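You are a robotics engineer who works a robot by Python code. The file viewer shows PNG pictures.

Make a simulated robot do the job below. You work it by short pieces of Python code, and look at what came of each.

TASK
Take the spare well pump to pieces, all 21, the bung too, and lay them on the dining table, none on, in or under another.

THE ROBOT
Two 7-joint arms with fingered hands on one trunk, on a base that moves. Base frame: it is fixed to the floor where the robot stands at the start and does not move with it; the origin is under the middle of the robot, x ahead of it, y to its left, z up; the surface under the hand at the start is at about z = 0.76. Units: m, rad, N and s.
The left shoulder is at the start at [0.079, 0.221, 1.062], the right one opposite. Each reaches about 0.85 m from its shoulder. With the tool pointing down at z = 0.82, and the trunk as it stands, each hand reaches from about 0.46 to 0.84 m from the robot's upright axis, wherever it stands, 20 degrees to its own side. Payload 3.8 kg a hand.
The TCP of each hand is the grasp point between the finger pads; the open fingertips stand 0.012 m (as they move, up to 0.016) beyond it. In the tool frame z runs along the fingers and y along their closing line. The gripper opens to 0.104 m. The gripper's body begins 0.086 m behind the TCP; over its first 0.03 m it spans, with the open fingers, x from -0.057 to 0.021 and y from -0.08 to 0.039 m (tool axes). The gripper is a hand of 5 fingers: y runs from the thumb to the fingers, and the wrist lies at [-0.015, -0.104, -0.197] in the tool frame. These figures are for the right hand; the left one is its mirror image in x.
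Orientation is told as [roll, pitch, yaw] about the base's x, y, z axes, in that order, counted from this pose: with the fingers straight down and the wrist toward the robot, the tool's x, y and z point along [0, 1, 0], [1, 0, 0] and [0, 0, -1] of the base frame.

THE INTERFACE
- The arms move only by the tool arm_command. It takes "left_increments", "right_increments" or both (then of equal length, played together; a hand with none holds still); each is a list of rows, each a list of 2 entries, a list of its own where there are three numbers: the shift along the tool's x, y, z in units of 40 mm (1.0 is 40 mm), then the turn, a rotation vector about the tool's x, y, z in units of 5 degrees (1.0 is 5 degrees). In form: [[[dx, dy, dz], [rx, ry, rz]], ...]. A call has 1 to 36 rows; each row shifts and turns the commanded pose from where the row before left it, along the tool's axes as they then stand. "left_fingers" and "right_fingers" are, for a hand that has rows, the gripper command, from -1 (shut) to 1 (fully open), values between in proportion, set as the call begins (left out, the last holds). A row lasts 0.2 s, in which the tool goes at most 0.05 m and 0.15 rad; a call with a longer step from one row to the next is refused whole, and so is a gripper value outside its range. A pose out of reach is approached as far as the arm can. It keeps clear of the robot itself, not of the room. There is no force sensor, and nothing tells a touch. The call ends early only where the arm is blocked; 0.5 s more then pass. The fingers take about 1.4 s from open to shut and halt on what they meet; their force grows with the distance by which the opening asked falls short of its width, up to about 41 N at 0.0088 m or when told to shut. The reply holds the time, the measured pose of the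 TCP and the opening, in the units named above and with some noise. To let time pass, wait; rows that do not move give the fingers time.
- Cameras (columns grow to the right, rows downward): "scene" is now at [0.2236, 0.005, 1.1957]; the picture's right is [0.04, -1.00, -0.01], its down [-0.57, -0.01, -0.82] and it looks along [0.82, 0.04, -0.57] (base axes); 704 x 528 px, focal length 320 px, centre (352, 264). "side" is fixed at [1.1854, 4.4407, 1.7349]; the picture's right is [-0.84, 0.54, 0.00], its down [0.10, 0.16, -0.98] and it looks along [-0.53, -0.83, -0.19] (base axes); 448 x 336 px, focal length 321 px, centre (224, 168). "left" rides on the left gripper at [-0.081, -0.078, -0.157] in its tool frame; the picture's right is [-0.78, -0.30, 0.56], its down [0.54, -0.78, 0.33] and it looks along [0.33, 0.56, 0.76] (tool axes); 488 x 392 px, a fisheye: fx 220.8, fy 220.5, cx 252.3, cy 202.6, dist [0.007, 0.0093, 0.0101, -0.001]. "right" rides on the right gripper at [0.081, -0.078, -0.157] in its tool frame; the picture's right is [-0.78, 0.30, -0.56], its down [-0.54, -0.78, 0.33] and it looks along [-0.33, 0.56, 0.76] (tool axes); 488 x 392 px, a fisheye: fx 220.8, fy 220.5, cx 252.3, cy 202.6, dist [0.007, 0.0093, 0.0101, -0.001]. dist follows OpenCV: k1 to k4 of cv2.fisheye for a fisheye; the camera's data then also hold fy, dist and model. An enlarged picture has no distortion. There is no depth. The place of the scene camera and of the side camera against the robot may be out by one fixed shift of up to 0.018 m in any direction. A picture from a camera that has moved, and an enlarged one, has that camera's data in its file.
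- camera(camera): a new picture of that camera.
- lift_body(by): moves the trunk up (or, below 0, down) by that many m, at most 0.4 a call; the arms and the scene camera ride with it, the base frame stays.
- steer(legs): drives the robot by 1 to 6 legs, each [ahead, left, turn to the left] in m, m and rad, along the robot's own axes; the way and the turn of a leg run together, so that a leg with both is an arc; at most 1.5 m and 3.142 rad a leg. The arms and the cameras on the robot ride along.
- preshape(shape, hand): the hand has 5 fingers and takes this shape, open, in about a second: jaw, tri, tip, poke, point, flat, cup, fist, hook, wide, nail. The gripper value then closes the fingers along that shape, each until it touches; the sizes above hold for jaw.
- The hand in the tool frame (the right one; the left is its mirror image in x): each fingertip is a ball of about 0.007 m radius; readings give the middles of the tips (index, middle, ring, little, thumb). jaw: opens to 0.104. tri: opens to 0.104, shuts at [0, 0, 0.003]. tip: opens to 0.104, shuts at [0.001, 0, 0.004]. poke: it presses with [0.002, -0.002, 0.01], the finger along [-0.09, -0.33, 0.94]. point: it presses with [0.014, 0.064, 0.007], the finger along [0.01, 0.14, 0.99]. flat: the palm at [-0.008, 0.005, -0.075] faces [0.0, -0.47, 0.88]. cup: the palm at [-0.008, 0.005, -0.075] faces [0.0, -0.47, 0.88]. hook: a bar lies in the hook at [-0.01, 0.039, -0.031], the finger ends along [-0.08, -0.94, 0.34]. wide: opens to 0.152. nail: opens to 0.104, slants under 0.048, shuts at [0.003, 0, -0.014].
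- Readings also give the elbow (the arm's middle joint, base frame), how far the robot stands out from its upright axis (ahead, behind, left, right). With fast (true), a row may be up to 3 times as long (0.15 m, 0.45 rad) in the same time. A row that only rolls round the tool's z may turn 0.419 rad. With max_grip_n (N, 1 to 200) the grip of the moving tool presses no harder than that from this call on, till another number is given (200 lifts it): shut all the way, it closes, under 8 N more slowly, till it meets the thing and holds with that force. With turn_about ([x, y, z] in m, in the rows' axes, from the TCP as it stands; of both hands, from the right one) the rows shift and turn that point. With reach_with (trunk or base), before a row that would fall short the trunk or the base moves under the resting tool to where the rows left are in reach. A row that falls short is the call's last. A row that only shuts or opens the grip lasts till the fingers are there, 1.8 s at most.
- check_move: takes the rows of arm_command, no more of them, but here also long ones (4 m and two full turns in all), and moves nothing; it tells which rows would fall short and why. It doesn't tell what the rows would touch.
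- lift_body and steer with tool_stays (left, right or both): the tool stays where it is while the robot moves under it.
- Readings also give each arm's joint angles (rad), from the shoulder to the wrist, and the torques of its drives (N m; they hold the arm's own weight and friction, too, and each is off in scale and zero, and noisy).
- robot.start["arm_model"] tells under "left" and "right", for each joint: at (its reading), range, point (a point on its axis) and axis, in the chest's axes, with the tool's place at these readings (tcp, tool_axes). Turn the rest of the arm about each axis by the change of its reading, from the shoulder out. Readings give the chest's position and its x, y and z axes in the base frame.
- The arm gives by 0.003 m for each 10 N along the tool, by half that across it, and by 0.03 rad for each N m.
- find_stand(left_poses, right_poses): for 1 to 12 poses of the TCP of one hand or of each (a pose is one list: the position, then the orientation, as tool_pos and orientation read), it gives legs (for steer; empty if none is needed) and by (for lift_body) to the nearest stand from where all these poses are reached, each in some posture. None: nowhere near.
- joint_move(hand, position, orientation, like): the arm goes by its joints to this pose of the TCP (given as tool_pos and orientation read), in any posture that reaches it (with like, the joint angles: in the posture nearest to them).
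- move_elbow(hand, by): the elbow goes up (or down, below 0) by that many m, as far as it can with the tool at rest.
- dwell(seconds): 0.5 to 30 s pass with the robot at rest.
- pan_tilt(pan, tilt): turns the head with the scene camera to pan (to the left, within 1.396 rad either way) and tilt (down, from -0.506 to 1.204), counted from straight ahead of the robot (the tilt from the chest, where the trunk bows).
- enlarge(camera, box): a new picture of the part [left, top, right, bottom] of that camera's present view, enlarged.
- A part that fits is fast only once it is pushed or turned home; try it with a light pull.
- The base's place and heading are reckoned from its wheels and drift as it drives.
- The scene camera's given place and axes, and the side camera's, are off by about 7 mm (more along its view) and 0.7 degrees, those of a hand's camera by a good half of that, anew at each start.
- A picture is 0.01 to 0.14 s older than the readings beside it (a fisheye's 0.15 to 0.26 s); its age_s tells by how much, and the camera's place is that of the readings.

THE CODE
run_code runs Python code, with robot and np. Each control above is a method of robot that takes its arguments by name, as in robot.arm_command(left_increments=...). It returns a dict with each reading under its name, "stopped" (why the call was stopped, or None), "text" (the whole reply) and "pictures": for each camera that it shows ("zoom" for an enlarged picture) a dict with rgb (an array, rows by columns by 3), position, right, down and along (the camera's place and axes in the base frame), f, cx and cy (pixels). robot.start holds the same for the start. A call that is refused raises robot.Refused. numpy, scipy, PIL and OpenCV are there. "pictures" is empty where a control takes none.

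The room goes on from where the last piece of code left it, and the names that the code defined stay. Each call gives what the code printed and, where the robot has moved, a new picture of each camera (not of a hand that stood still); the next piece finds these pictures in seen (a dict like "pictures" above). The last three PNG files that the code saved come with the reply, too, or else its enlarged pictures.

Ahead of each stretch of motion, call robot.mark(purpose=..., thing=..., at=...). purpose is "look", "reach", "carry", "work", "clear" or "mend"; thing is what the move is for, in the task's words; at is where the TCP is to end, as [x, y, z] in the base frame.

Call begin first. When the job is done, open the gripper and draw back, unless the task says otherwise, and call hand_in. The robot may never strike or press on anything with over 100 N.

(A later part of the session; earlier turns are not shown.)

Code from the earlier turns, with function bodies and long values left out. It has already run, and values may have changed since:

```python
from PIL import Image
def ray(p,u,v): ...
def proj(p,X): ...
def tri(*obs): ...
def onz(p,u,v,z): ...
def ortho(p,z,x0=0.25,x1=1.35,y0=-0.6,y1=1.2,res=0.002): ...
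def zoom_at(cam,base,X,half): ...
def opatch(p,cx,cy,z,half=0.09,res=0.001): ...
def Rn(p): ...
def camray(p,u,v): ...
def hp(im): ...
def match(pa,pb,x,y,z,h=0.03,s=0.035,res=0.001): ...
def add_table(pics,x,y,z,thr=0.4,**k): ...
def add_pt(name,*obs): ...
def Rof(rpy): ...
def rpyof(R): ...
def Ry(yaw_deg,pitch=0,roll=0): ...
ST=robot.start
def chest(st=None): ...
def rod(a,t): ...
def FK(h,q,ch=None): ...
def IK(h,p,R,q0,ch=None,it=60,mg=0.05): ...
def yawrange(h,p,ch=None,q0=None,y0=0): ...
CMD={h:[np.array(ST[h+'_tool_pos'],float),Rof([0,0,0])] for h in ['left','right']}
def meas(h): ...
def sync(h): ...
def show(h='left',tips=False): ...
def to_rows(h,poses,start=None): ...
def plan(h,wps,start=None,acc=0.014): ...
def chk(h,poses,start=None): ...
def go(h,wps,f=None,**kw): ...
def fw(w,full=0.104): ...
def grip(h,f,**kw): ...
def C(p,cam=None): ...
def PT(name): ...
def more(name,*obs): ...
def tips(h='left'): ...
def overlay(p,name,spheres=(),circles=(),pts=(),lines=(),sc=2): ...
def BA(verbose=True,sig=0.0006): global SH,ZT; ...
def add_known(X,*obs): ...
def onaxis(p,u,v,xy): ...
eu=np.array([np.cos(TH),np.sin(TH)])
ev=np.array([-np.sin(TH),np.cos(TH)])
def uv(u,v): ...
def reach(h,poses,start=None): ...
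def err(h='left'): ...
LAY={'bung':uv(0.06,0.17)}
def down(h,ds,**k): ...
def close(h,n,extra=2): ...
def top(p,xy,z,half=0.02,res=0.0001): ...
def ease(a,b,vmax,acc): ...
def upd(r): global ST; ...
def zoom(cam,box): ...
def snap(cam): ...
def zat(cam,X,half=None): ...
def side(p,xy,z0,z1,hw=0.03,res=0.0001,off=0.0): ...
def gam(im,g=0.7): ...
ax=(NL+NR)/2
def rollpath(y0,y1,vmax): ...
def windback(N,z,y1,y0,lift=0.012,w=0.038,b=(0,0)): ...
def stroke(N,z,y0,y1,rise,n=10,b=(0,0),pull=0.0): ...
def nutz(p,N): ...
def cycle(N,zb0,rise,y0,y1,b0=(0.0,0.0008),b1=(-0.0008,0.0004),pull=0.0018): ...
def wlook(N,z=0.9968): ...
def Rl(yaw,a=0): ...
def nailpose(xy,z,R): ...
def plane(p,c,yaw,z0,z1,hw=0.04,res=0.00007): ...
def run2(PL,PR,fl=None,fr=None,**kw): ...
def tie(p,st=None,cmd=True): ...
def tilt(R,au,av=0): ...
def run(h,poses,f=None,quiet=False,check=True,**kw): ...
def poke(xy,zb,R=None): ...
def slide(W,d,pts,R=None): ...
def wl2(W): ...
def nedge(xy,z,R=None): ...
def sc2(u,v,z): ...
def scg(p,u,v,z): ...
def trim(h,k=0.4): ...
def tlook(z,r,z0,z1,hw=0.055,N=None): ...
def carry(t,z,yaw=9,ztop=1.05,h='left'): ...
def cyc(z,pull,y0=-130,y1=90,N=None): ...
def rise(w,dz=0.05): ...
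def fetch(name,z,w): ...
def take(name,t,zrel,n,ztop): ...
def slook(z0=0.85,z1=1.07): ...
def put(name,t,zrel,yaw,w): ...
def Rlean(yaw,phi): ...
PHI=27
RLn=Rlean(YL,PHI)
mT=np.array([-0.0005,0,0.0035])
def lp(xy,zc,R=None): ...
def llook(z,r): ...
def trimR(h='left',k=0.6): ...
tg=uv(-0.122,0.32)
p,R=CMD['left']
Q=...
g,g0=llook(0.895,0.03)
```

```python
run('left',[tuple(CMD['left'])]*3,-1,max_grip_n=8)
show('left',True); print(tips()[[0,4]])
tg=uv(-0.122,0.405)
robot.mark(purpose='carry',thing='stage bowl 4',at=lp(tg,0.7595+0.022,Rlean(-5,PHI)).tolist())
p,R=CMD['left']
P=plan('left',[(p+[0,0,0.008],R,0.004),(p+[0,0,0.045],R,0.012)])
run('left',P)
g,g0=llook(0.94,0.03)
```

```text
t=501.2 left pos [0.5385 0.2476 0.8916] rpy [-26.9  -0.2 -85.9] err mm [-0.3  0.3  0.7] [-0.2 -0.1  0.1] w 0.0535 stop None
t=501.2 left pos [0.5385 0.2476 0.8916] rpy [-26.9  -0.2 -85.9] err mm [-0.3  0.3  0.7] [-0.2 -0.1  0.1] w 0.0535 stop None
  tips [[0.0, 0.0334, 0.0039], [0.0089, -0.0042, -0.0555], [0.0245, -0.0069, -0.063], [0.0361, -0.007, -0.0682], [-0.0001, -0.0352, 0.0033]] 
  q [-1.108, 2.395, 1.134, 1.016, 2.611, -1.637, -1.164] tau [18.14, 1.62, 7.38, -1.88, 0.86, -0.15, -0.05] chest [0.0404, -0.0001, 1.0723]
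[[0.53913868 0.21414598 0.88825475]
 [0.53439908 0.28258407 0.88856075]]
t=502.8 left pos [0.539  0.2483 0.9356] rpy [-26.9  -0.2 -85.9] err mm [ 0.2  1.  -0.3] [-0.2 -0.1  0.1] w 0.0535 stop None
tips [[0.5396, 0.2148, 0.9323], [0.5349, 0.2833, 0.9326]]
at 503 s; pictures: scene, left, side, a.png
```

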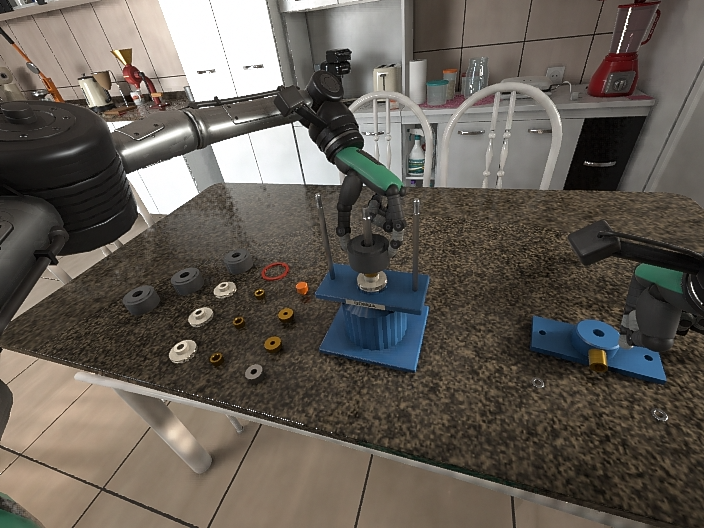

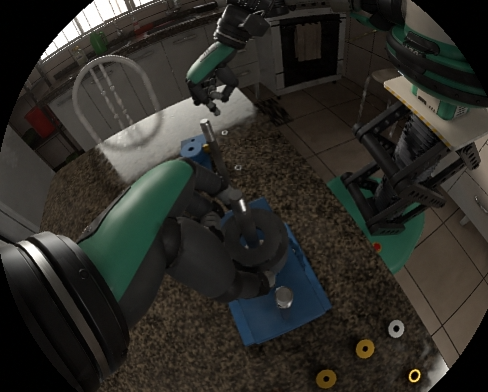

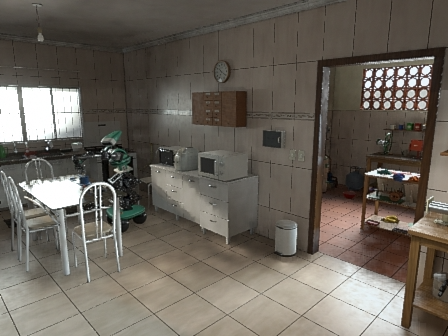

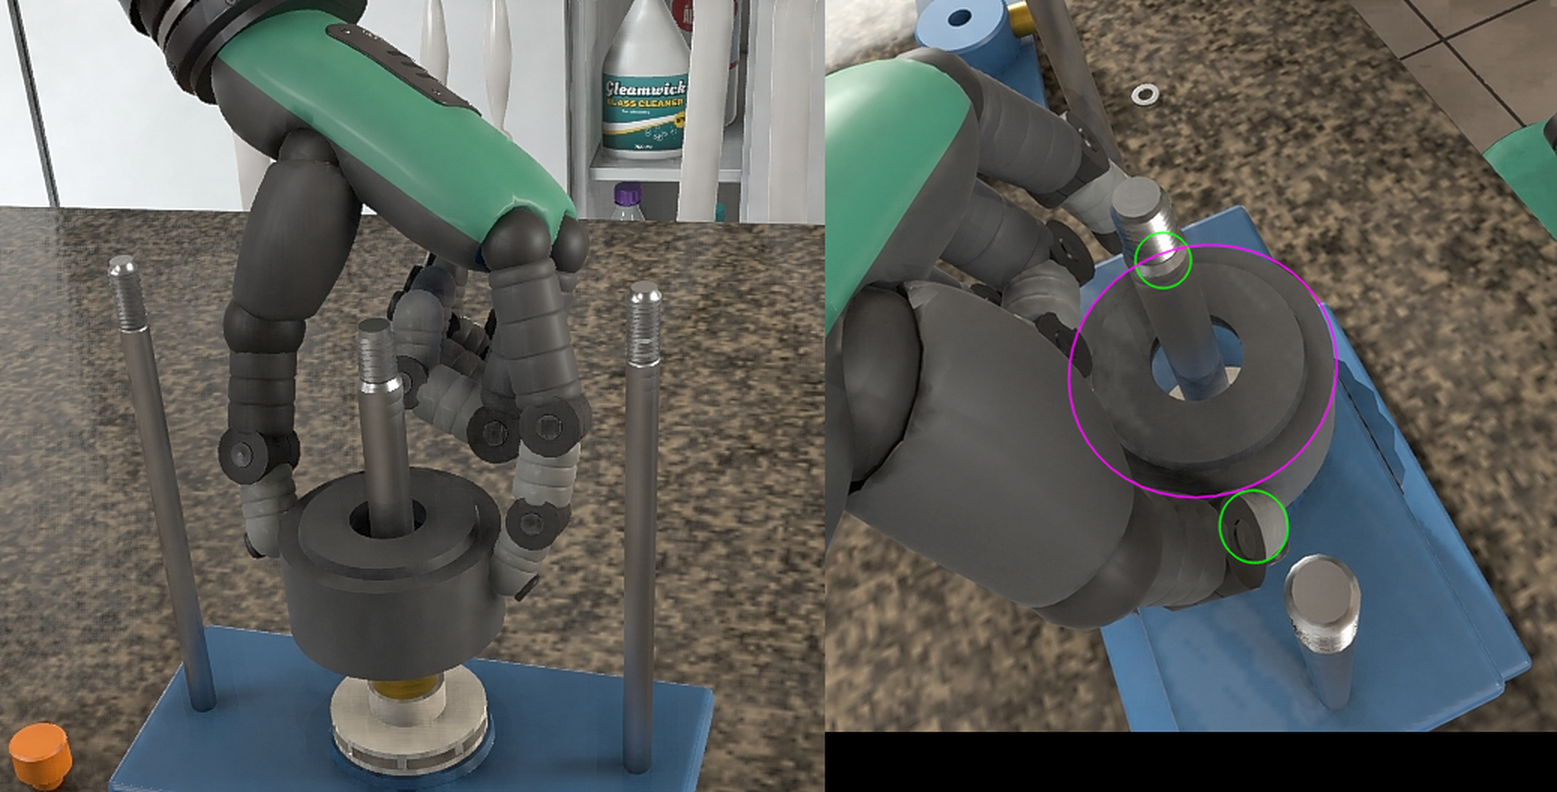

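```python
R=Rlean(-10,PHI)
robot.mark(purpose='carry',thing='stage bowl 4',at=lp(tg,0.782,R).tolist())
Q=plan('left',[(lp(ax,1.06),RLn,0.025,0.012),(lp(uv(-0.11,0.25),1.05,Rlean(-35,PHI)),Rlean(-35,PHI),0.04,0.08),(lp(tg,0.88,R),R,0.044,0.04),(lp(tg,0.80,R),R,0.03,0.005),(lp(tg,0.7845,R),R,0.008)])
for q in Q[:9]: print((q[0]+q[1]@mT).round(3))
run('left',Q); show('left',True); print(tips()[[0,4]])
def plook(tg,z=0.775):
    g=zat('scene',[*tg,z],45); g0=zat('left',[*tg,z],80)
    Image.fromarray(np.hstack([gam(g['rgb'],0.8),np.pad(gam(g0['rgb'],0.8),((0,g['rgb'].shape[0]-g0['rgb'].shape[0]),(0,0),(0,0)))])).save('a.png')
plook(tg)
```

```text
[0.537 0.247 0.945]
[0.537 0.247 0.968]
[0.537 0.247 0.992]
[0.537 0.247 1.016]
[0.537 0.248 1.04 ]
[0.53  0.257 1.06 ]
[0.51  0.287 1.058]
[0.489 0.318 1.057]
[0.467 0.35  1.055]
t=507.8 left pos [0.3442 0.6258 0.7854] rpy [-27.2  -0.2 -10.2] err mm [ 0.9  0.2 -2. ] [-0.2 -0.1 -0.2] w 0.0528 stop None
t=507.8 left pos [0.3442 0.6258 0.7854] rpy [-27.2  -0.2 -10.2] err mm [ 0.9  0.2 -2. ] [-0.2 -0.1 -0.2] w 0.0528 stop None
  tips [[0.0, 0.0334, 0.0039], [0.0091, -0.0032, -0.0584], [0.0241, -0.0056, -0.0655], [0.037, -0.0059, -0.0699], [-0.0001, -0.0352, 0.0033]] 
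  q [-0.421, 1.19, 0.815, 1.061, 2.044, -1.475, -0.838] tau [3.92, 12.06, 8.34, 2.34, 0.92, 0.17, -0.05] chest [0.0403, -0.0003, 1.0707]
[[0.37676717 0.6181323  0.78203019]
 [0.3092824  0.63046095 0.78240388]]
at 508 s; pictures: scene, left, side, a.png
```

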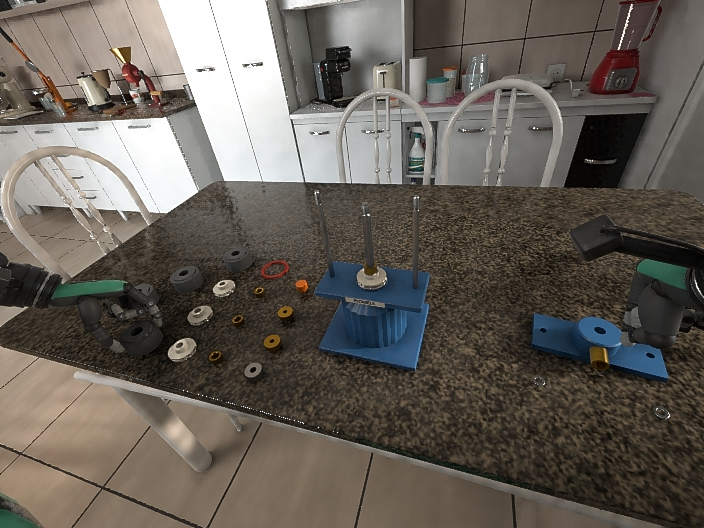

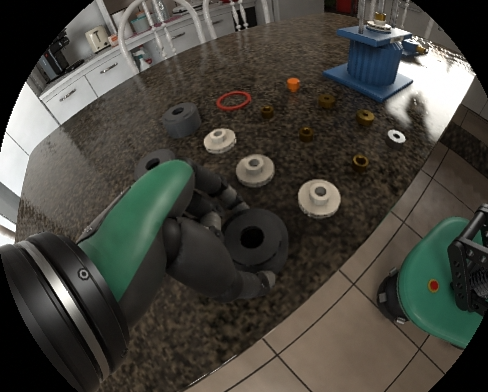

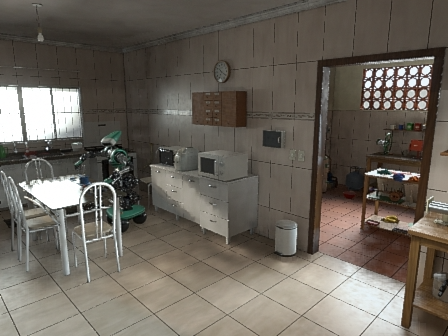

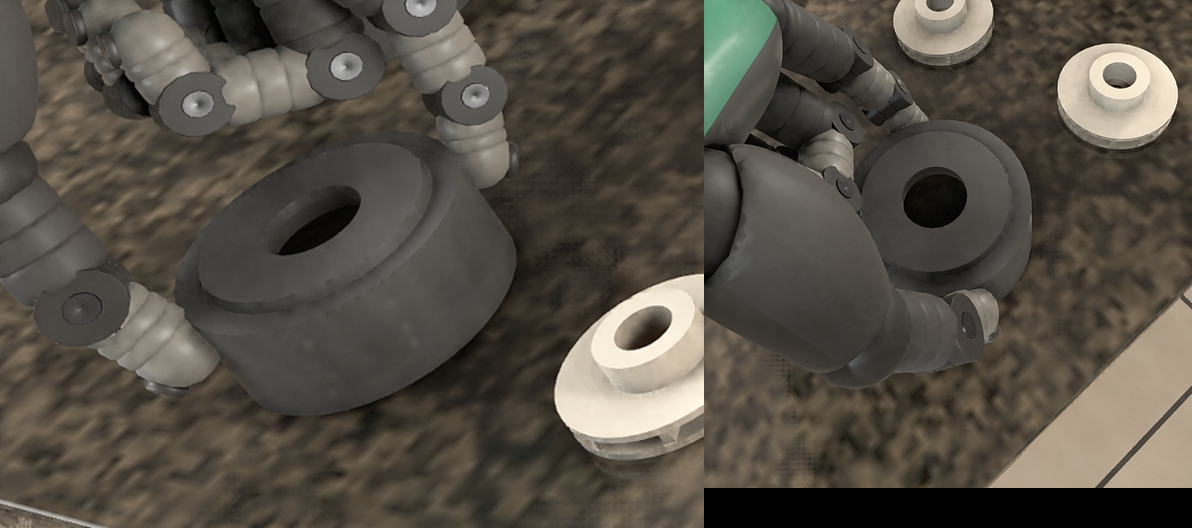

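```python
g=zat('scene',[*ax,0.885],40)
a=gam(side(g,ax,0.855,0.915,0.04,0.0001),0.8)
b=overlay(g,None,[],[([*ax,0.8985],0.00965),([*ax,0.886],0.011),([*ax,0.8773],0.0225),([*ax,0.8695],0.0225),([*ax,0.866],0.024)],sc=1)
H=max(a.shape[0],b.shape[0]); pad=lambda m:np.pad(m,((0,H-m.shape[0]),(0,0),(0,0)))
Image.fromarray(np.hstack([pad(a),pad(gam(b,0.8))])).save('a.png')
Image.fromarray(gam(g['rgb'],0.8)).resize((1408,1056),Image.LANCZOS).save('b.png')
```

```text
at 508 s; pictures: a.png, b.png
```

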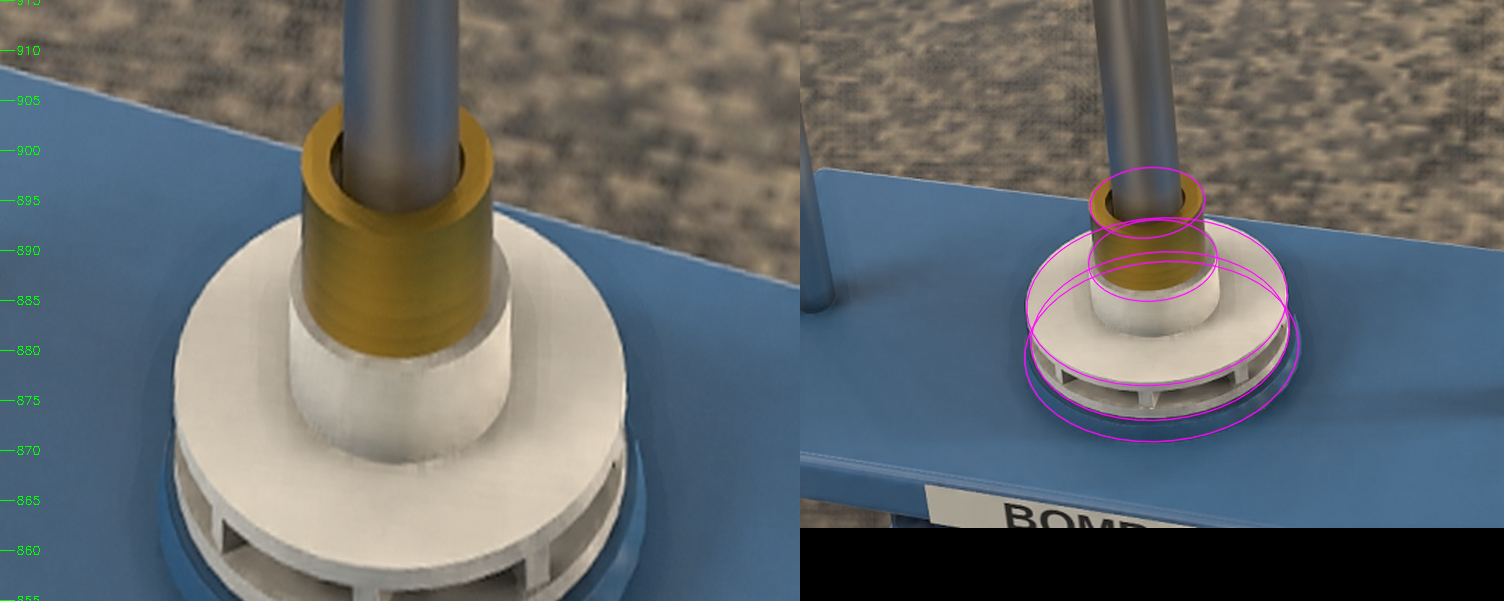

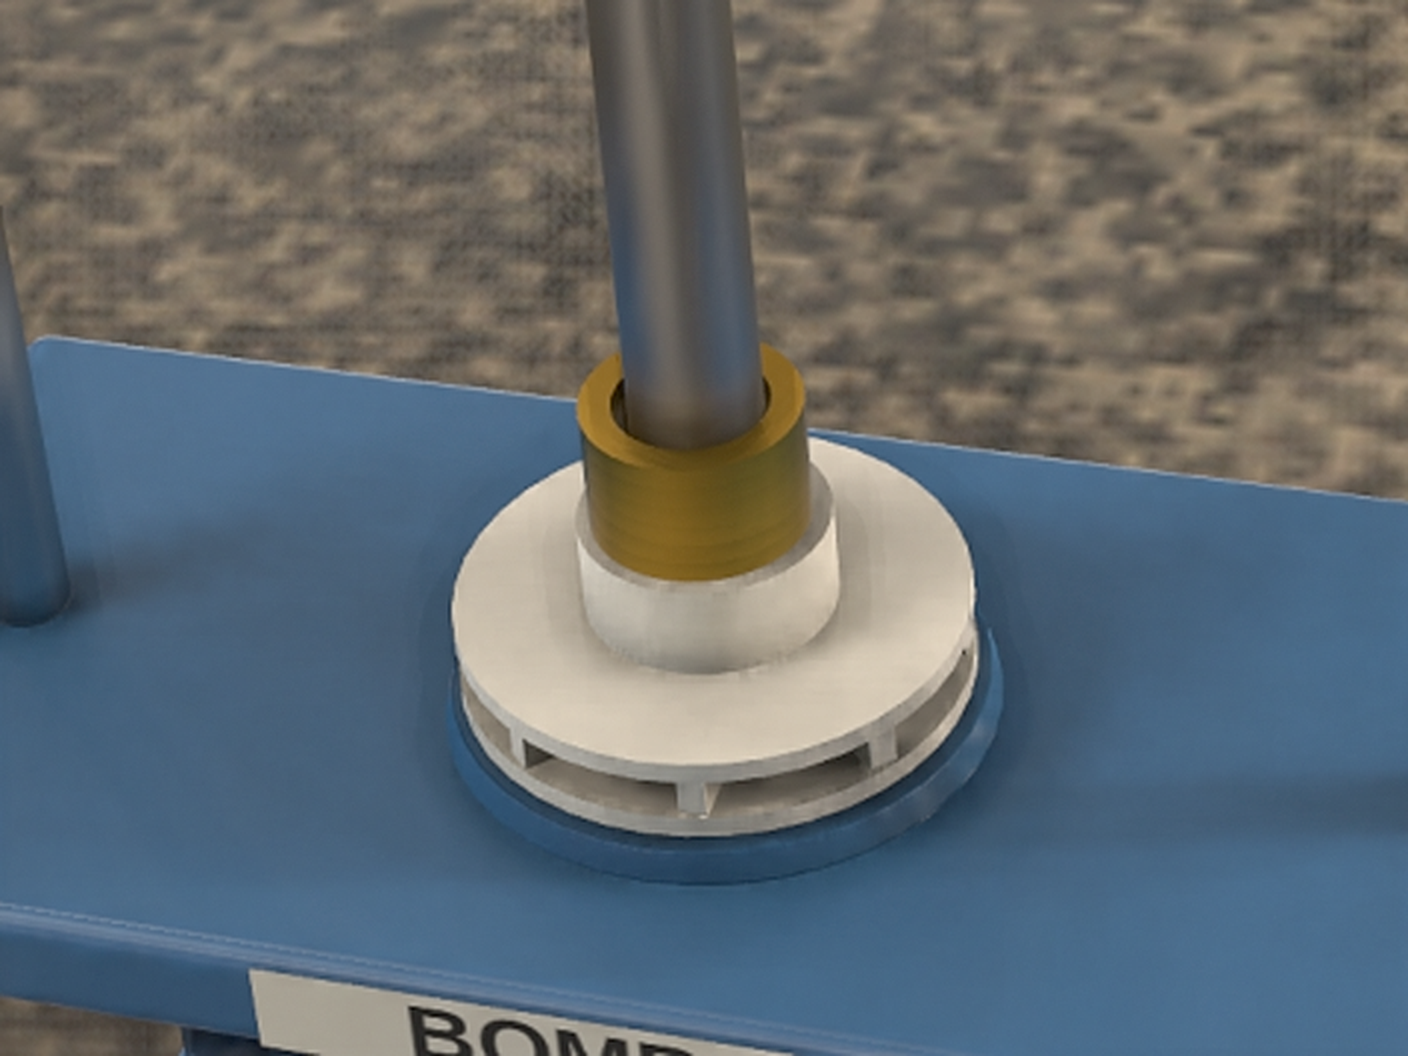

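```python
p,R=CMD['left']
run('left',[(p+[0,0,-0.0007],R)],quiet=True)
robot.mark(purpose='clear',thing='stage bowl 4',at=(p+[0,0,0.05]).tolist())
p,R=CMD['left']
run('left',[(p,R)]*2+[(p+[0,0,d],R) for d in (0.005,0.018,0.045)],fw(0.070),quiet=True)
LAY['stage bowl 4']=tg.copy()
robot.mark(purpose='reach',thing='spacer sleeve 4',at=lp(ax,0.895).tolist())
Q=plan('left',[(lp(uv(-0.115,0.35),0.94,Rlean(-15,PHI)),Rlean(-15,PHI),0.044,0.06),(lp(uv(-0.08,0.19),1.055,Rlean(-45,PHI)),Rlean(-45,PHI),0.044,0.07),(lp(ax+0.003*eu,1.05),RLn,0.04,0.02),(lp(ax+0.003*eu-0.001*ev,0.97),RLn,0.016,0.01),(lp(ax+0.001*eu-0.0005*ev,0.915),RLn,0.02)])
print(len(Q)); 
run('left',Q,fw(0.036)); show('left',True)
g,g0=llook(0.8985,0.00965)
```

```text
22
t=515.5 left pos [0.5372 0.2473 0.9173] rpy [-27.   -0.2 -86.1] err mm [-2.6 -0.2 -0.6] [-0.2 -0.  -0.1] w 0.0369 stop None
t=515.5 left pos [0.5372 0.2473 0.9173] rpy [-27.   -0.2 -86.1] err mm [-2.6 -0.2 -0.6] [-0.2 -0.  -0.1] w 0.0369 stop None
  tips [[0.0007, 0.0245, 0.0038], [0.0084, -0.0039, -0.0467], [0.0253, -0.0075, -0.0551], [0.0366, -0.008, -0.0611], [0.0009, -0.0261, 0.0027]] 
  q [-1.031, 2.407, 1.086, 1.011, 2.658, -1.672, -1.148] tau [17.4, 1.94, 7.33, -2.47, 0.83, -0.05, -0.08] chest [0.0403, -0.0005, 1.0711]
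tips [[0.5378, 0.2228, 0.9137], [0.535, 0.2733, 0.9144]]
at 515 s; pictures: scene, left, side, a.png
```

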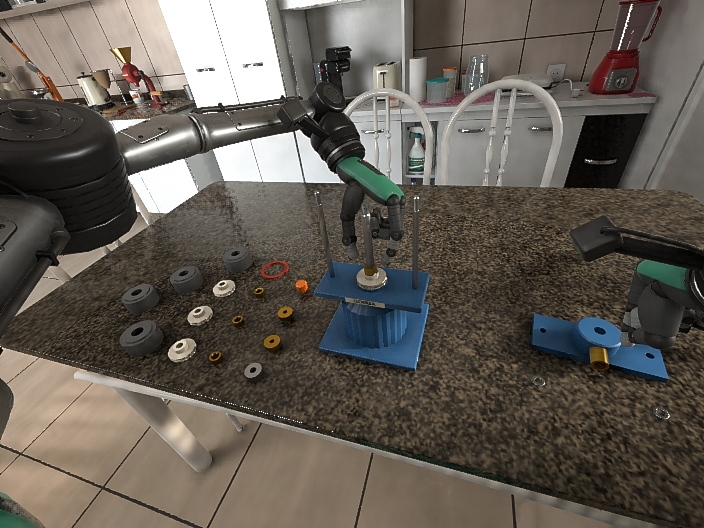

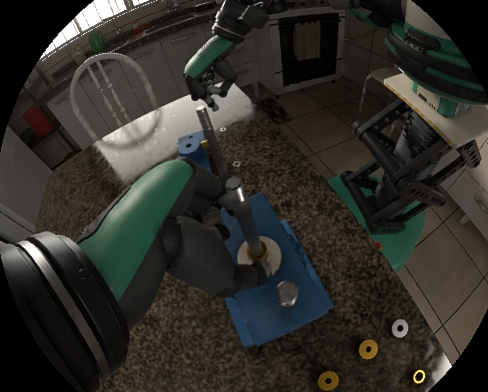

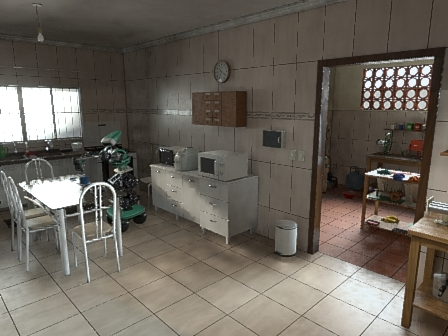

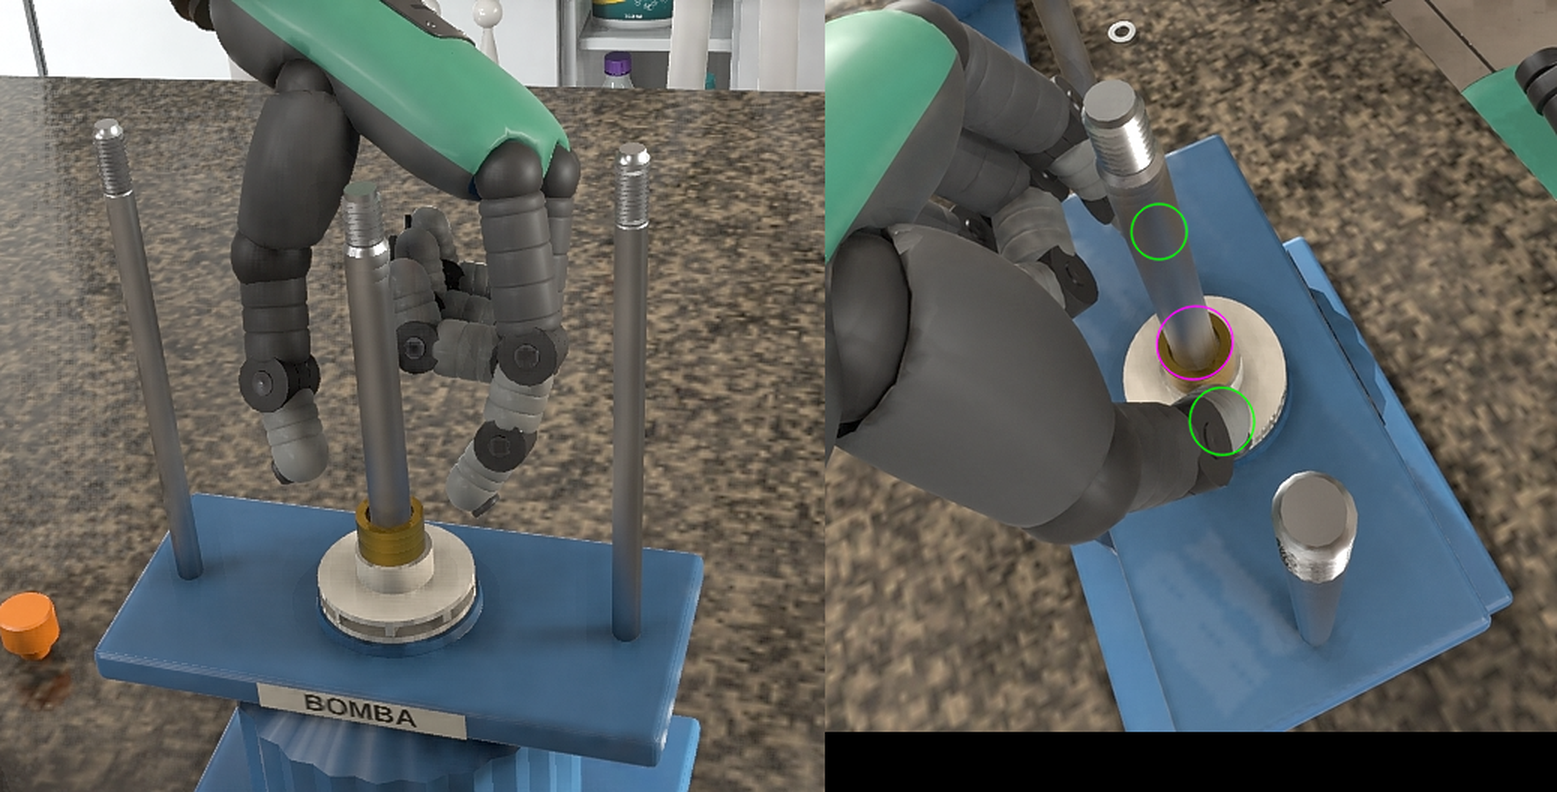

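```python
print(mT)
E=[]
for i in range(6):
    r=robot.camera(camera='left'); 
    try:
        upd(r); E.append(err('left'))
    except Exception as e: print(e); break
print(np.round(np.array(E)*1000,1))
```

```text
[-0.0005  0.      0.0035]
'left_tool_pos'
[]
at 515 s; pictures: none, as the robot has not moved
```

```python
print(ST.get('left_tool_pos'), ST.get('time'))
Q=plan('left',[(lp(ax-0.0003*ev,0.895),RLn,0.008)])
run('left',Q,check=False); show('left',True)
g=zat('scene',[*ax,0.895],45); g0=zat('left',[*ax,0.895],45); T=tips()
a=overlay(g,None,[(x,0.007) for x in T[[0,4]]],[([*ax,0.8985],0.00965)],sc=1); b=overlay(g0,None,[(x,0.007) for x in T[[0,4]]],[([*ax,0.8985],0.00965)],sc=1)
Image.fromarray(gam(np.hstack([a,np.pad(b,((0,a.shape[0]-b.shape[0]),(0,0),(0,0)))]),0.8)).save('a.png'); print(T[[0,4]].round(4))
```

```text
None None
t=516.5 left pos [0.5383 0.2471 0.8987] rpy [-27.   -0.2 -86.1] err mm [-0.5 -0.4  0.8] [-0.2 -0.  -0.1] w 0.0369 stop None
t=516.5 left pos [0.5383 0.2471 0.8987] rpy [-27.   -0.2 -86.1] err mm [-0.5 -0.4  0.8] [-0.2 -0.  -0.1] w 0.0369 stop None
  tips [[0.0007, 0.0245, 0.0038], [0.0084, -0.0039, -0.0467], [0.0253, -0.0075, -0.0551], [0.0366, -0.008, -0.0611], [0.0009, -0.0261, 0.0027]] 
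  q [-1.061, 2.403, 1.08, 1.016, 2.651, -1.644, -1.171] tau [17.41, 2.12, 7.34, -2.56, 0.89, -0.14, -0.07] chest [0.0403, -0.0005, 1.0711]
[[0.5389 0.2226 0.8951]
 [0.5361 0.2731 0.8958]]
at 516 s; pictures: scene, left, side, a.png
```

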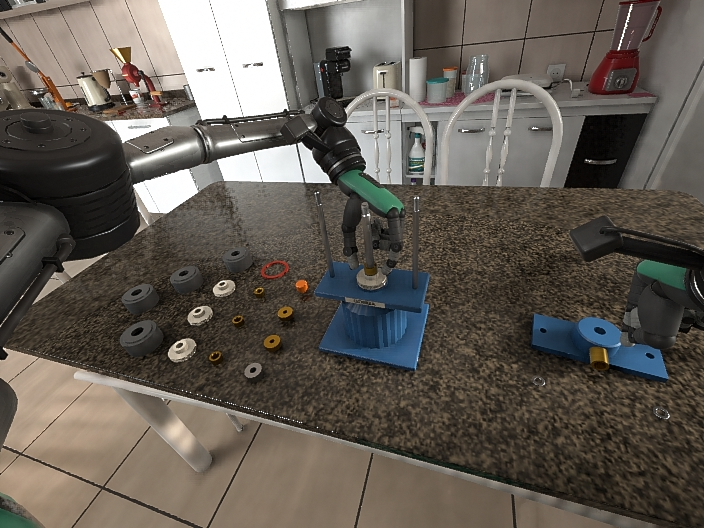

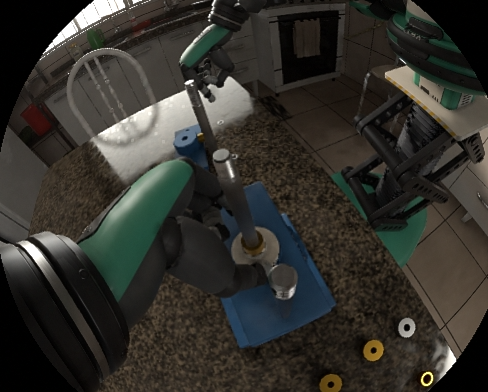

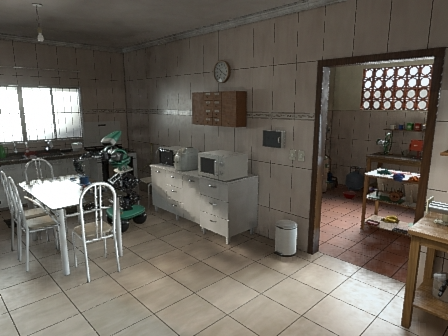

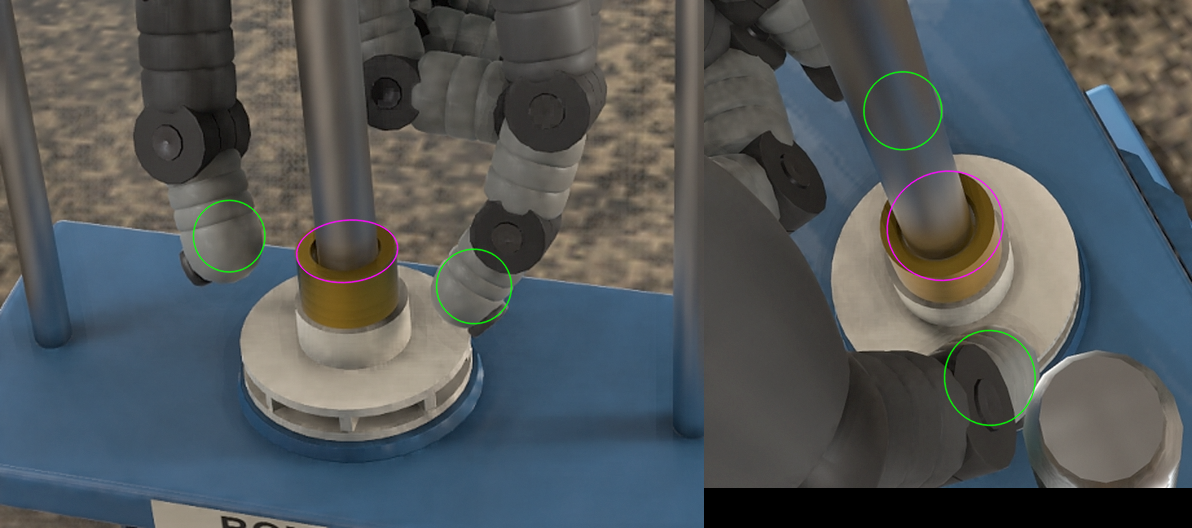

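```python
run('left',[tuple(CMD['left'])]*4,-1,max_grip_n=3)
show('left',True); print(tips()[[0,4]])
tg=uv(-0.122,0.485)
robot.mark(purpose='carry',thing='spacer sleeve 4',at=lp(tg,0.7695,Rlean(0,PHI)).tolist())
p,R=CMD['left']
P=plan('left',[(p+[0,0,0.008],R,0.004),(p+[0,0,0.035],R,0.012)])
run('left',P)
g=zat('scene',[*ax,0.915],55); g0=zat('left',[*ax,0.93],45); T=tips()
a=overlay(g,None,[],[([*ax,0.9335],0.00965)],sc=1); b=overlay(g0,None,[(x,0.007) for x in T[[0,4]]],[([*ax,0.9335],0.00965)],sc=1)
Image.fromarray(gam(np.hstack([a,np.pad(b,((0,a.shape[0]-b.shape[0]),(0,0),(0,0)))]),0.8)).save('a.png'); print(T[[0,4]].round(4))
```

```text
t=518.4 left pos [0.5382 0.247  0.8984] rpy [-27.   -0.2 -86.1] err mm [-0.6 -0.5  0.5] [-0.2 -0.  -0.1] w 0.0147 stop None
t=518.4 left pos [0.5382 0.247  0.8984] rpy [-27.   -0.2 -86.1] err mm [-0.6 -0.5  0.5] [-0.2 -0.  -0.1] w 0.0147 stop None
  tips [[-0.0009, 0.0143, 0.0041], [0.0085, -0.0038, -0.0532], [0.0244, -0.0059, -0.0604], [0.0364, -0.0062, -0.0655], [-0.0015, -0.0145, 0.0034]] 
  q [-1.063, 2.403, 1.08, 1.016, 2.651, -1.644, -1.173] tau [17.87, 1.81, 7.08, -2.4, 0.85, -0.21, -0.03] chest [0.0403, -0.0006, 1.0711]
[[0.53652748 0.23254115 0.89519774]
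 [0.53433102 0.26126066 0.89600739]]
t=519.8 left pos [0.538  0.2474 0.9324] rpy [-26.9  -0.3 -86.2] err mm [-0.8 -0.1 -0.5] [-0.3 -0.1 -0.2] w 0.0146 stop None
[[0.5363 0.2329 0.9292]
 [0.5359 0.2623 0.9292]]
at 520 s; pictures: scene, left, side, a.png
```

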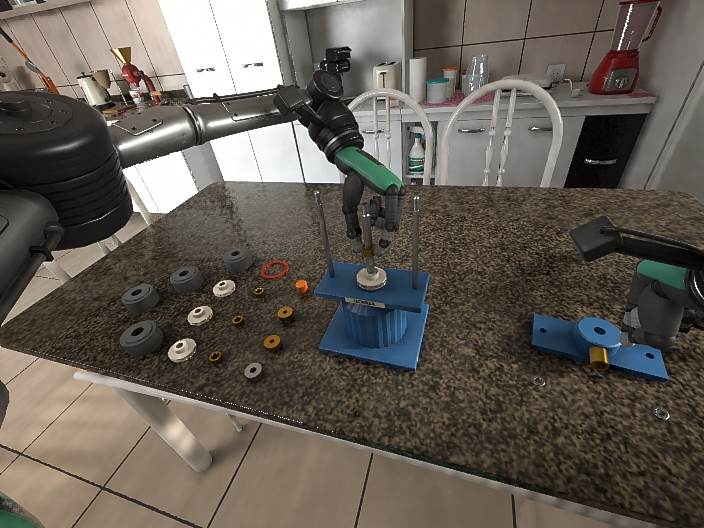

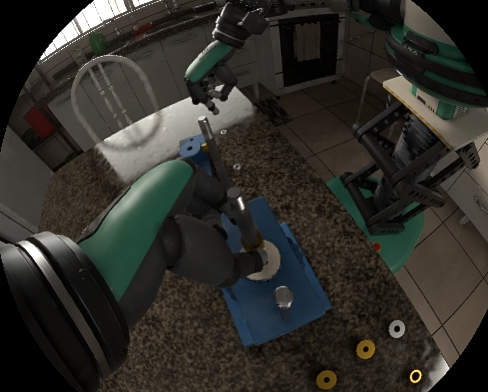

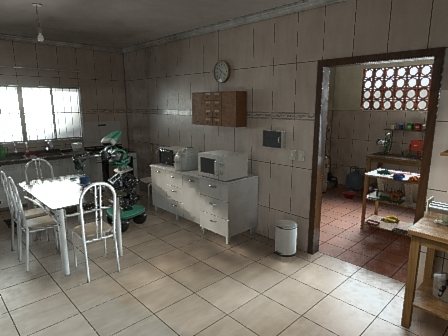

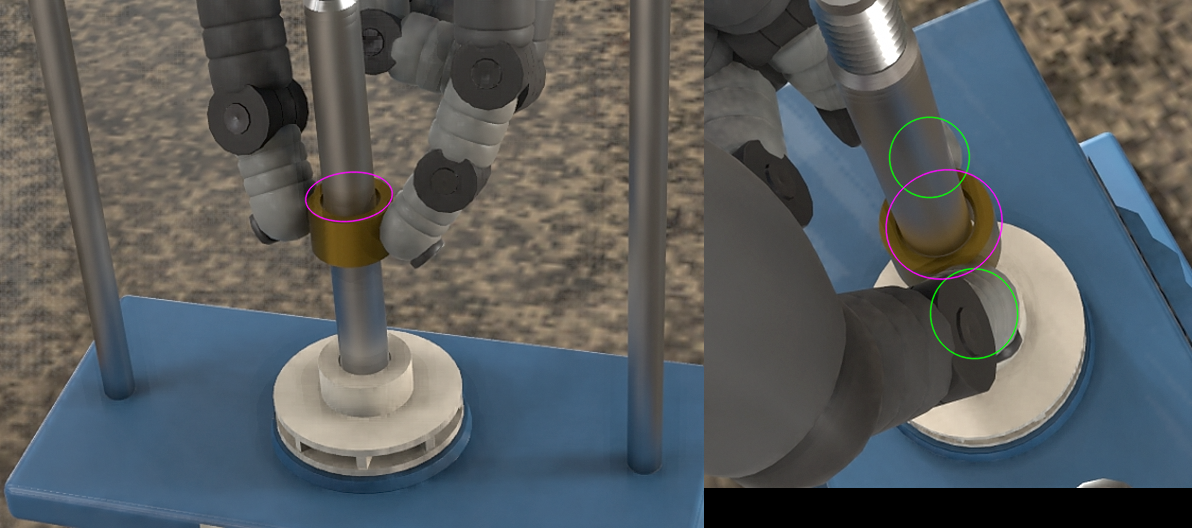

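```python
s=snap('scene'); c=C(s)
def touv(X): d=np.array(X[:2])-ax; return np.round([d@eu,d@ev],3)
for px in [(2,346),(60,358),(150,380),(300,420),(2,326),(60,285),(130,238),(215,183)]:
    try: print(px,touv(onz(c,*px,0.7595)))
    except TypeError: print(px,touv(onz(c,px,0.7595)))
for (u,v,yaw) in [(-0.133,0.485,0),(-0.133,0.485,-10),(-0.128,0.56,5),(-0.128,0.56,-5)]:
    tg=uv(u,v);R=Rlean(yaw,PHI)
    Q=plan('left',[(lp(ax,1.045),RLn,0.025,0.012),(lp(uv(-0.11,0.28),1.04,Rlean(-30,PHI)),Rlean(-30,PHI),0.04,0.08),(lp(tg,0.88,R),R,0.044,0.04),(lp(tg,0.79,R),R,0.03,0.005),(lp(tg,0.77,R),R,0.008)])
    print(u,v,yaw,len(Q),chk('left',Q)[:100].replace('\n',' '))
```

```text
(2, 346) [-0.195  0.704]
(60, 358) [-0.188  0.547]
(150, 380) [-0.184  0.335]
(300, 420) [-0.182  0.063]
(2, 326) [-0.157  0.771]
(60, 285) [-0.027  0.778]
(130, 238) [0.181 0.777]
(215, 183) [0.56 0.76]
-0.133 0.485 0 24 every row is in reach left fingertips at the last pose, as now bent (base frame): [[0.333, 0.699, 0.
-0.133 0.485 -10 24 left hand would fall short: row 21, 22, 24 (row 21: joint 1, 5 at its end (1 is at the shoulder); sh
-0.128 0.56 5 26 left hand would fall short: row 19, 20, 21, 24 (row 19: the arm is stretched; short by 0.007 m and 0
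-0.128 0.56 -5 26 left hand would fall short: row 19, 20, 21, 26 (row 19: the arm is stretched; short by 0.033 m and 0
at 520 s; pictures: scene, side
```

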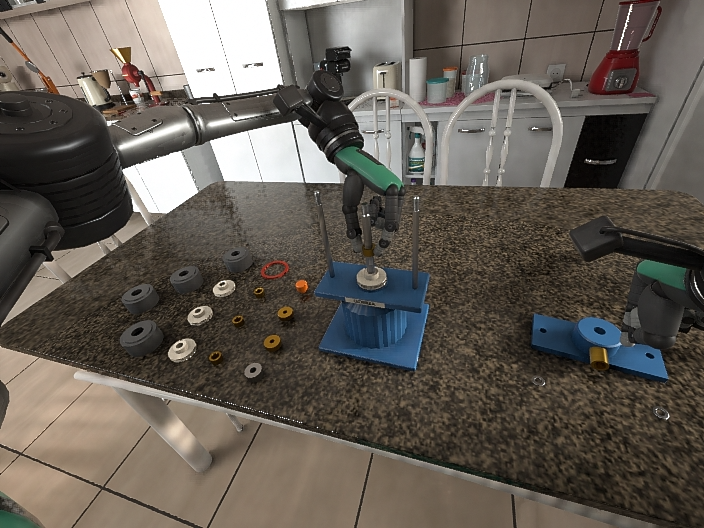

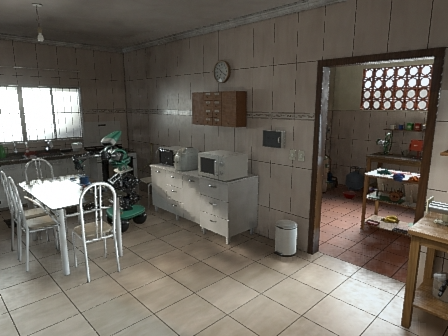

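```python
for (u,v,yaw,ym) in [(-0.13,0.48,10,-25),(-0.13,0.48,15,-25),(-0.125,0.555,15,-20),(-0.125,0.555,25,-15),(-0.125,0.555,35,-15),(-0.125,0.55,20,-15)]:
    tg=uv(u,v);R=Rlean(yaw,PHI)
    Q=plan('left',[(lp(ax,1.045),RLn,0.025,0.012),(lp(uv(-0.11,0.28),1.04,Rlean(ym,PHI)),Rlean(ym,PHI),0.04,0.08),(lp(tg,0.88,R),R,0.044,0.04),(lp(tg,0.79,R),R,0.03,0.005),(lp(tg,0.77,R),R,0.008)])
    print(u,v,yaw,len(Q),chk('left',Q)[:230].replace('\n',' '))
```

```text
-0.13 0.48 10 25 every row is in reach left fingertips at the last pose, as now bent (base frame): [[0.336, 0.697, 0.768], [0.312, 0.728, 0.814], [0.307, 0.745, 0.813], [0.303, 0.757, 0.813], [0.307, 0.693, 0.768]]
-0.13 0.48 15 25 every row is in reach left fingertips at the last pose, as now bent (base frame): [[0.336, 0.698, 0.768], [0.31, 0.727, 0.814], [0.302, 0.744, 0.813], [0.298, 0.755, 0.813], [0.307, 0.692, 0.769]]
-0.125 0.555 15 27 left hand would fall short: row 21, 22, 24, 26 (row 21: the arm is stretched; short by 0.004 m and 0.0 rad; no clear posture reaches the last pose from here; it does with the base 0.071 m ahead and 0.071 to the left; it does with 
-0.125 0.555 25 27 every row is in reach left fingertips at the last pose, as now bent (base frame): [[0.327, 0.776, 0.768], [0.295, 0.8, 0.814], [0.285, 0.814, 0.813], [0.279, 0.825, 0.813], [0.299, 0.764, 0.768]]
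-0.125 0.555 35 27 every row is in reach left fingertips at the last pose, as now bent (base frame): [[0.326, 0.778, 0.768], [0.291, 0.796, 0.814], [0.278, 0.809, 0.813], [0.27, 0.818, 0.813], [0.3, 0.762, 0.768]]
-0.125 0.55 20 27 left hand would fall short: row 26 (row 26: the arm is stretched; short by 0.007 m and 0.0 rad; the last pose is in reach with the trunk moved by -0.05 m; with reach_with the robot looks for a place from which the rows are in reac
at 520 s; pictures: scene, side
```

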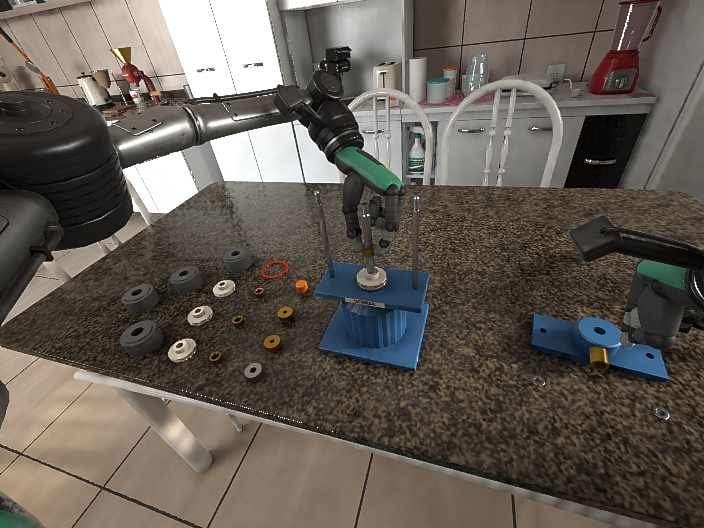

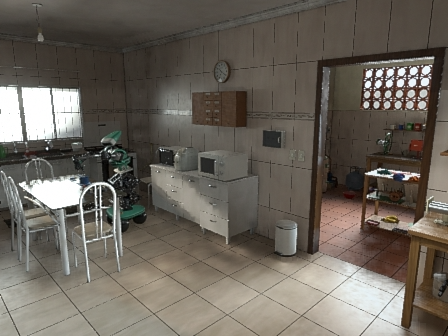

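```python
tg=uv(-0.13,0.478);R=Rlean(15,PHI)
robot.mark(purpose='carry',thing='spacer sleeve 4',at=lp(tg,0.7695,R).tolist())
Q=plan('left',[(lp(ax,1.047),RLn,0.02,0.012),(lp(uv(-0.11,0.28),1.04,Rlean(-25,PHI)),Rlean(-25,PHI),0.04,0.08),(lp(tg,0.88,R),R,0.044,0.04),(lp(tg,0.79,R),R,0.03,0.005),(lp(tg,0.7735,R),R,0.008)])
run('left',Q); show('left',True); print(tips()[[0,4]])
plook(tg,0.77)
```

```text
t=525.3 left pos [0.3216 0.6945 0.7735] rpy [-27.4   0.2  14.8] err mm [ 0.4 -1.4 -2.9] [-0.5  0.1 -0.2] w 0.0137 stop None
t=525.3 left pos [0.3216 0.6945 0.7735] rpy [-27.4   0.2  14.8] err mm [ 0.4 -1.4 -2.9] [-0.5  0.1 -0.2] w 0.0137 stop None
  tips [[-0.0009, 0.0143, 0.0041], [0.0085, -0.0038, -0.0532], [0.0244, -0.0059, -0.0604], [0.0377, -0.0075, -0.0666], [0.0004, -0.015, 0.0033]] 
  q [-0.304, 1.038, 0.984, 1.004, 1.752, -1.379, -0.6] tau [1.78, 13.9, 7.39, 4.18, 0.79, 0.41, 0.01] chest [0.0403, 0.0006, 1.0716]
[[0.33610216 0.69556124 0.77023335]
 [0.30738996 0.68952884 0.77043205]]
at 525 s; pictures: scene, left, side, a.png
```

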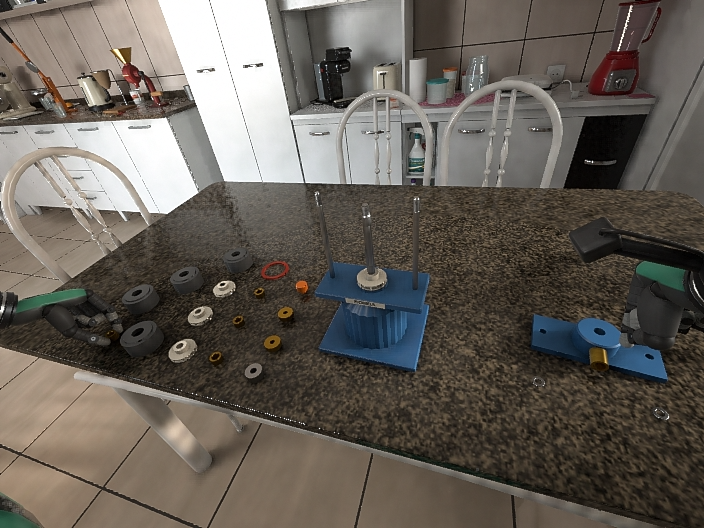

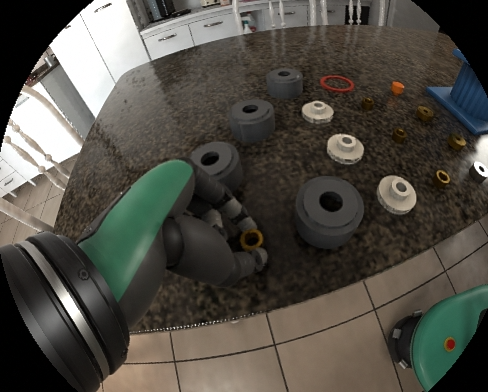

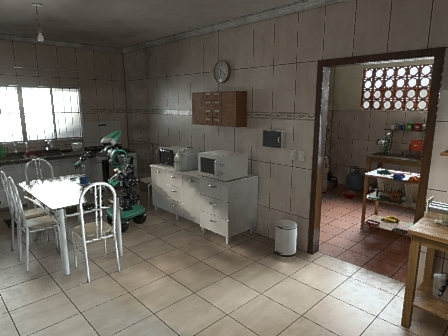

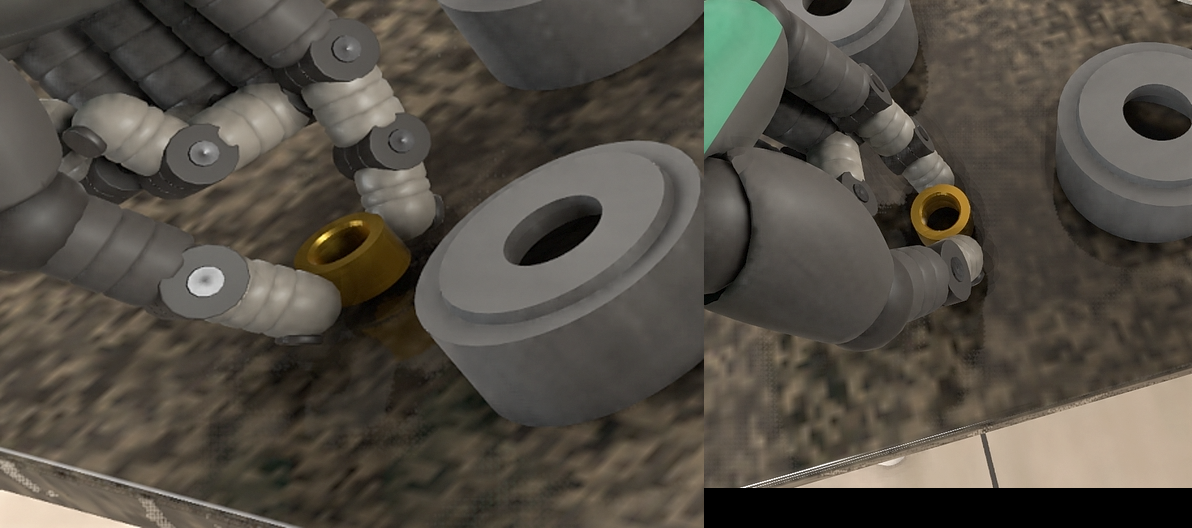

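```python
p,R=CMD['left']
run('left',[(p+[0,0,-0.001],R)],quiet=True)
robot.mark(purpose='clear',thing='spacer sleeve 4',at=(p+[0,0,0.05]).tolist())
p,R=CMD['left']
run('left',[(p,R)]*2+[(p+[0,0,d],R) for d in (0.005,0.018,0.045)],fw(0.032),quiet=True)
LAY['spacer sleeve 4']=tg.copy()
robot.mark(purpose='reach',thing='impeller 4',at=lp(ax,0.8762).tolist())
Q=plan('left',[(lp(uv(-0.125,0.43),0.93,Rlean(8,PHI)),Rlean(8,PHI),0.044,0.06),(lp(uv(-0.08,0.19),1.055,Rlean(-45,PHI)),Rlean(-45,PHI),0.044,0.07),(lp(ax+0.003*eu,1.05),RLn,0.04,0.02),(lp(ax+0.003*eu-0.001*ev,0.97),RLn,0.016,0.01),(lp(ax+0.001*eu-0.0005*ev,0.90),RLn,0.02,0.005),(lp(ax+0.0005*eu-0.0003*ev,0.882),RLn,0.01)])
print(len(Q)); 
run('left',Q,fw(0.056)); show('left',True)
g,g0=llook(0.8773,0.0225)
```

```text
26
t=534.2 left pos [0.5393 0.2468 0.8854] rpy [-27.   -0.2 -86. ] err mm [ 0.  -0.8  0.5] [-0.2  0.  -0. ] w 0.0542 stop None
t=534.2 left pos [0.5393 0.2468 0.8854] rpy [-27.   -0.2 -86. ] err mm [ 0.  -0.8  0.5] [-0.2  0.  -0. ] w 0.0542 stop None
  tips [[-0.0003, 0.035, 0.0037], [0.0094, -0.0037, -0.0473], [0.0251, -0.0069, -0.054], [0.0358, -0.0082, -0.0621], [0.0005, -0.0348, 0.0032]] 
  q [-1.112, 2.4, 1.127, 1.005, 2.616, -1.641, -1.173] tau [18.34, 1.04, 7.41, -1.79, 0.86, -0.12, 0.0] chest [0.0399, -0.0003, 1.0701]
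tips [[0.5398, 0.2117, 0.8823], [0.5359, 0.2814, 0.8822]]
at 534 s; pictures: scene, left, side, a.png
```

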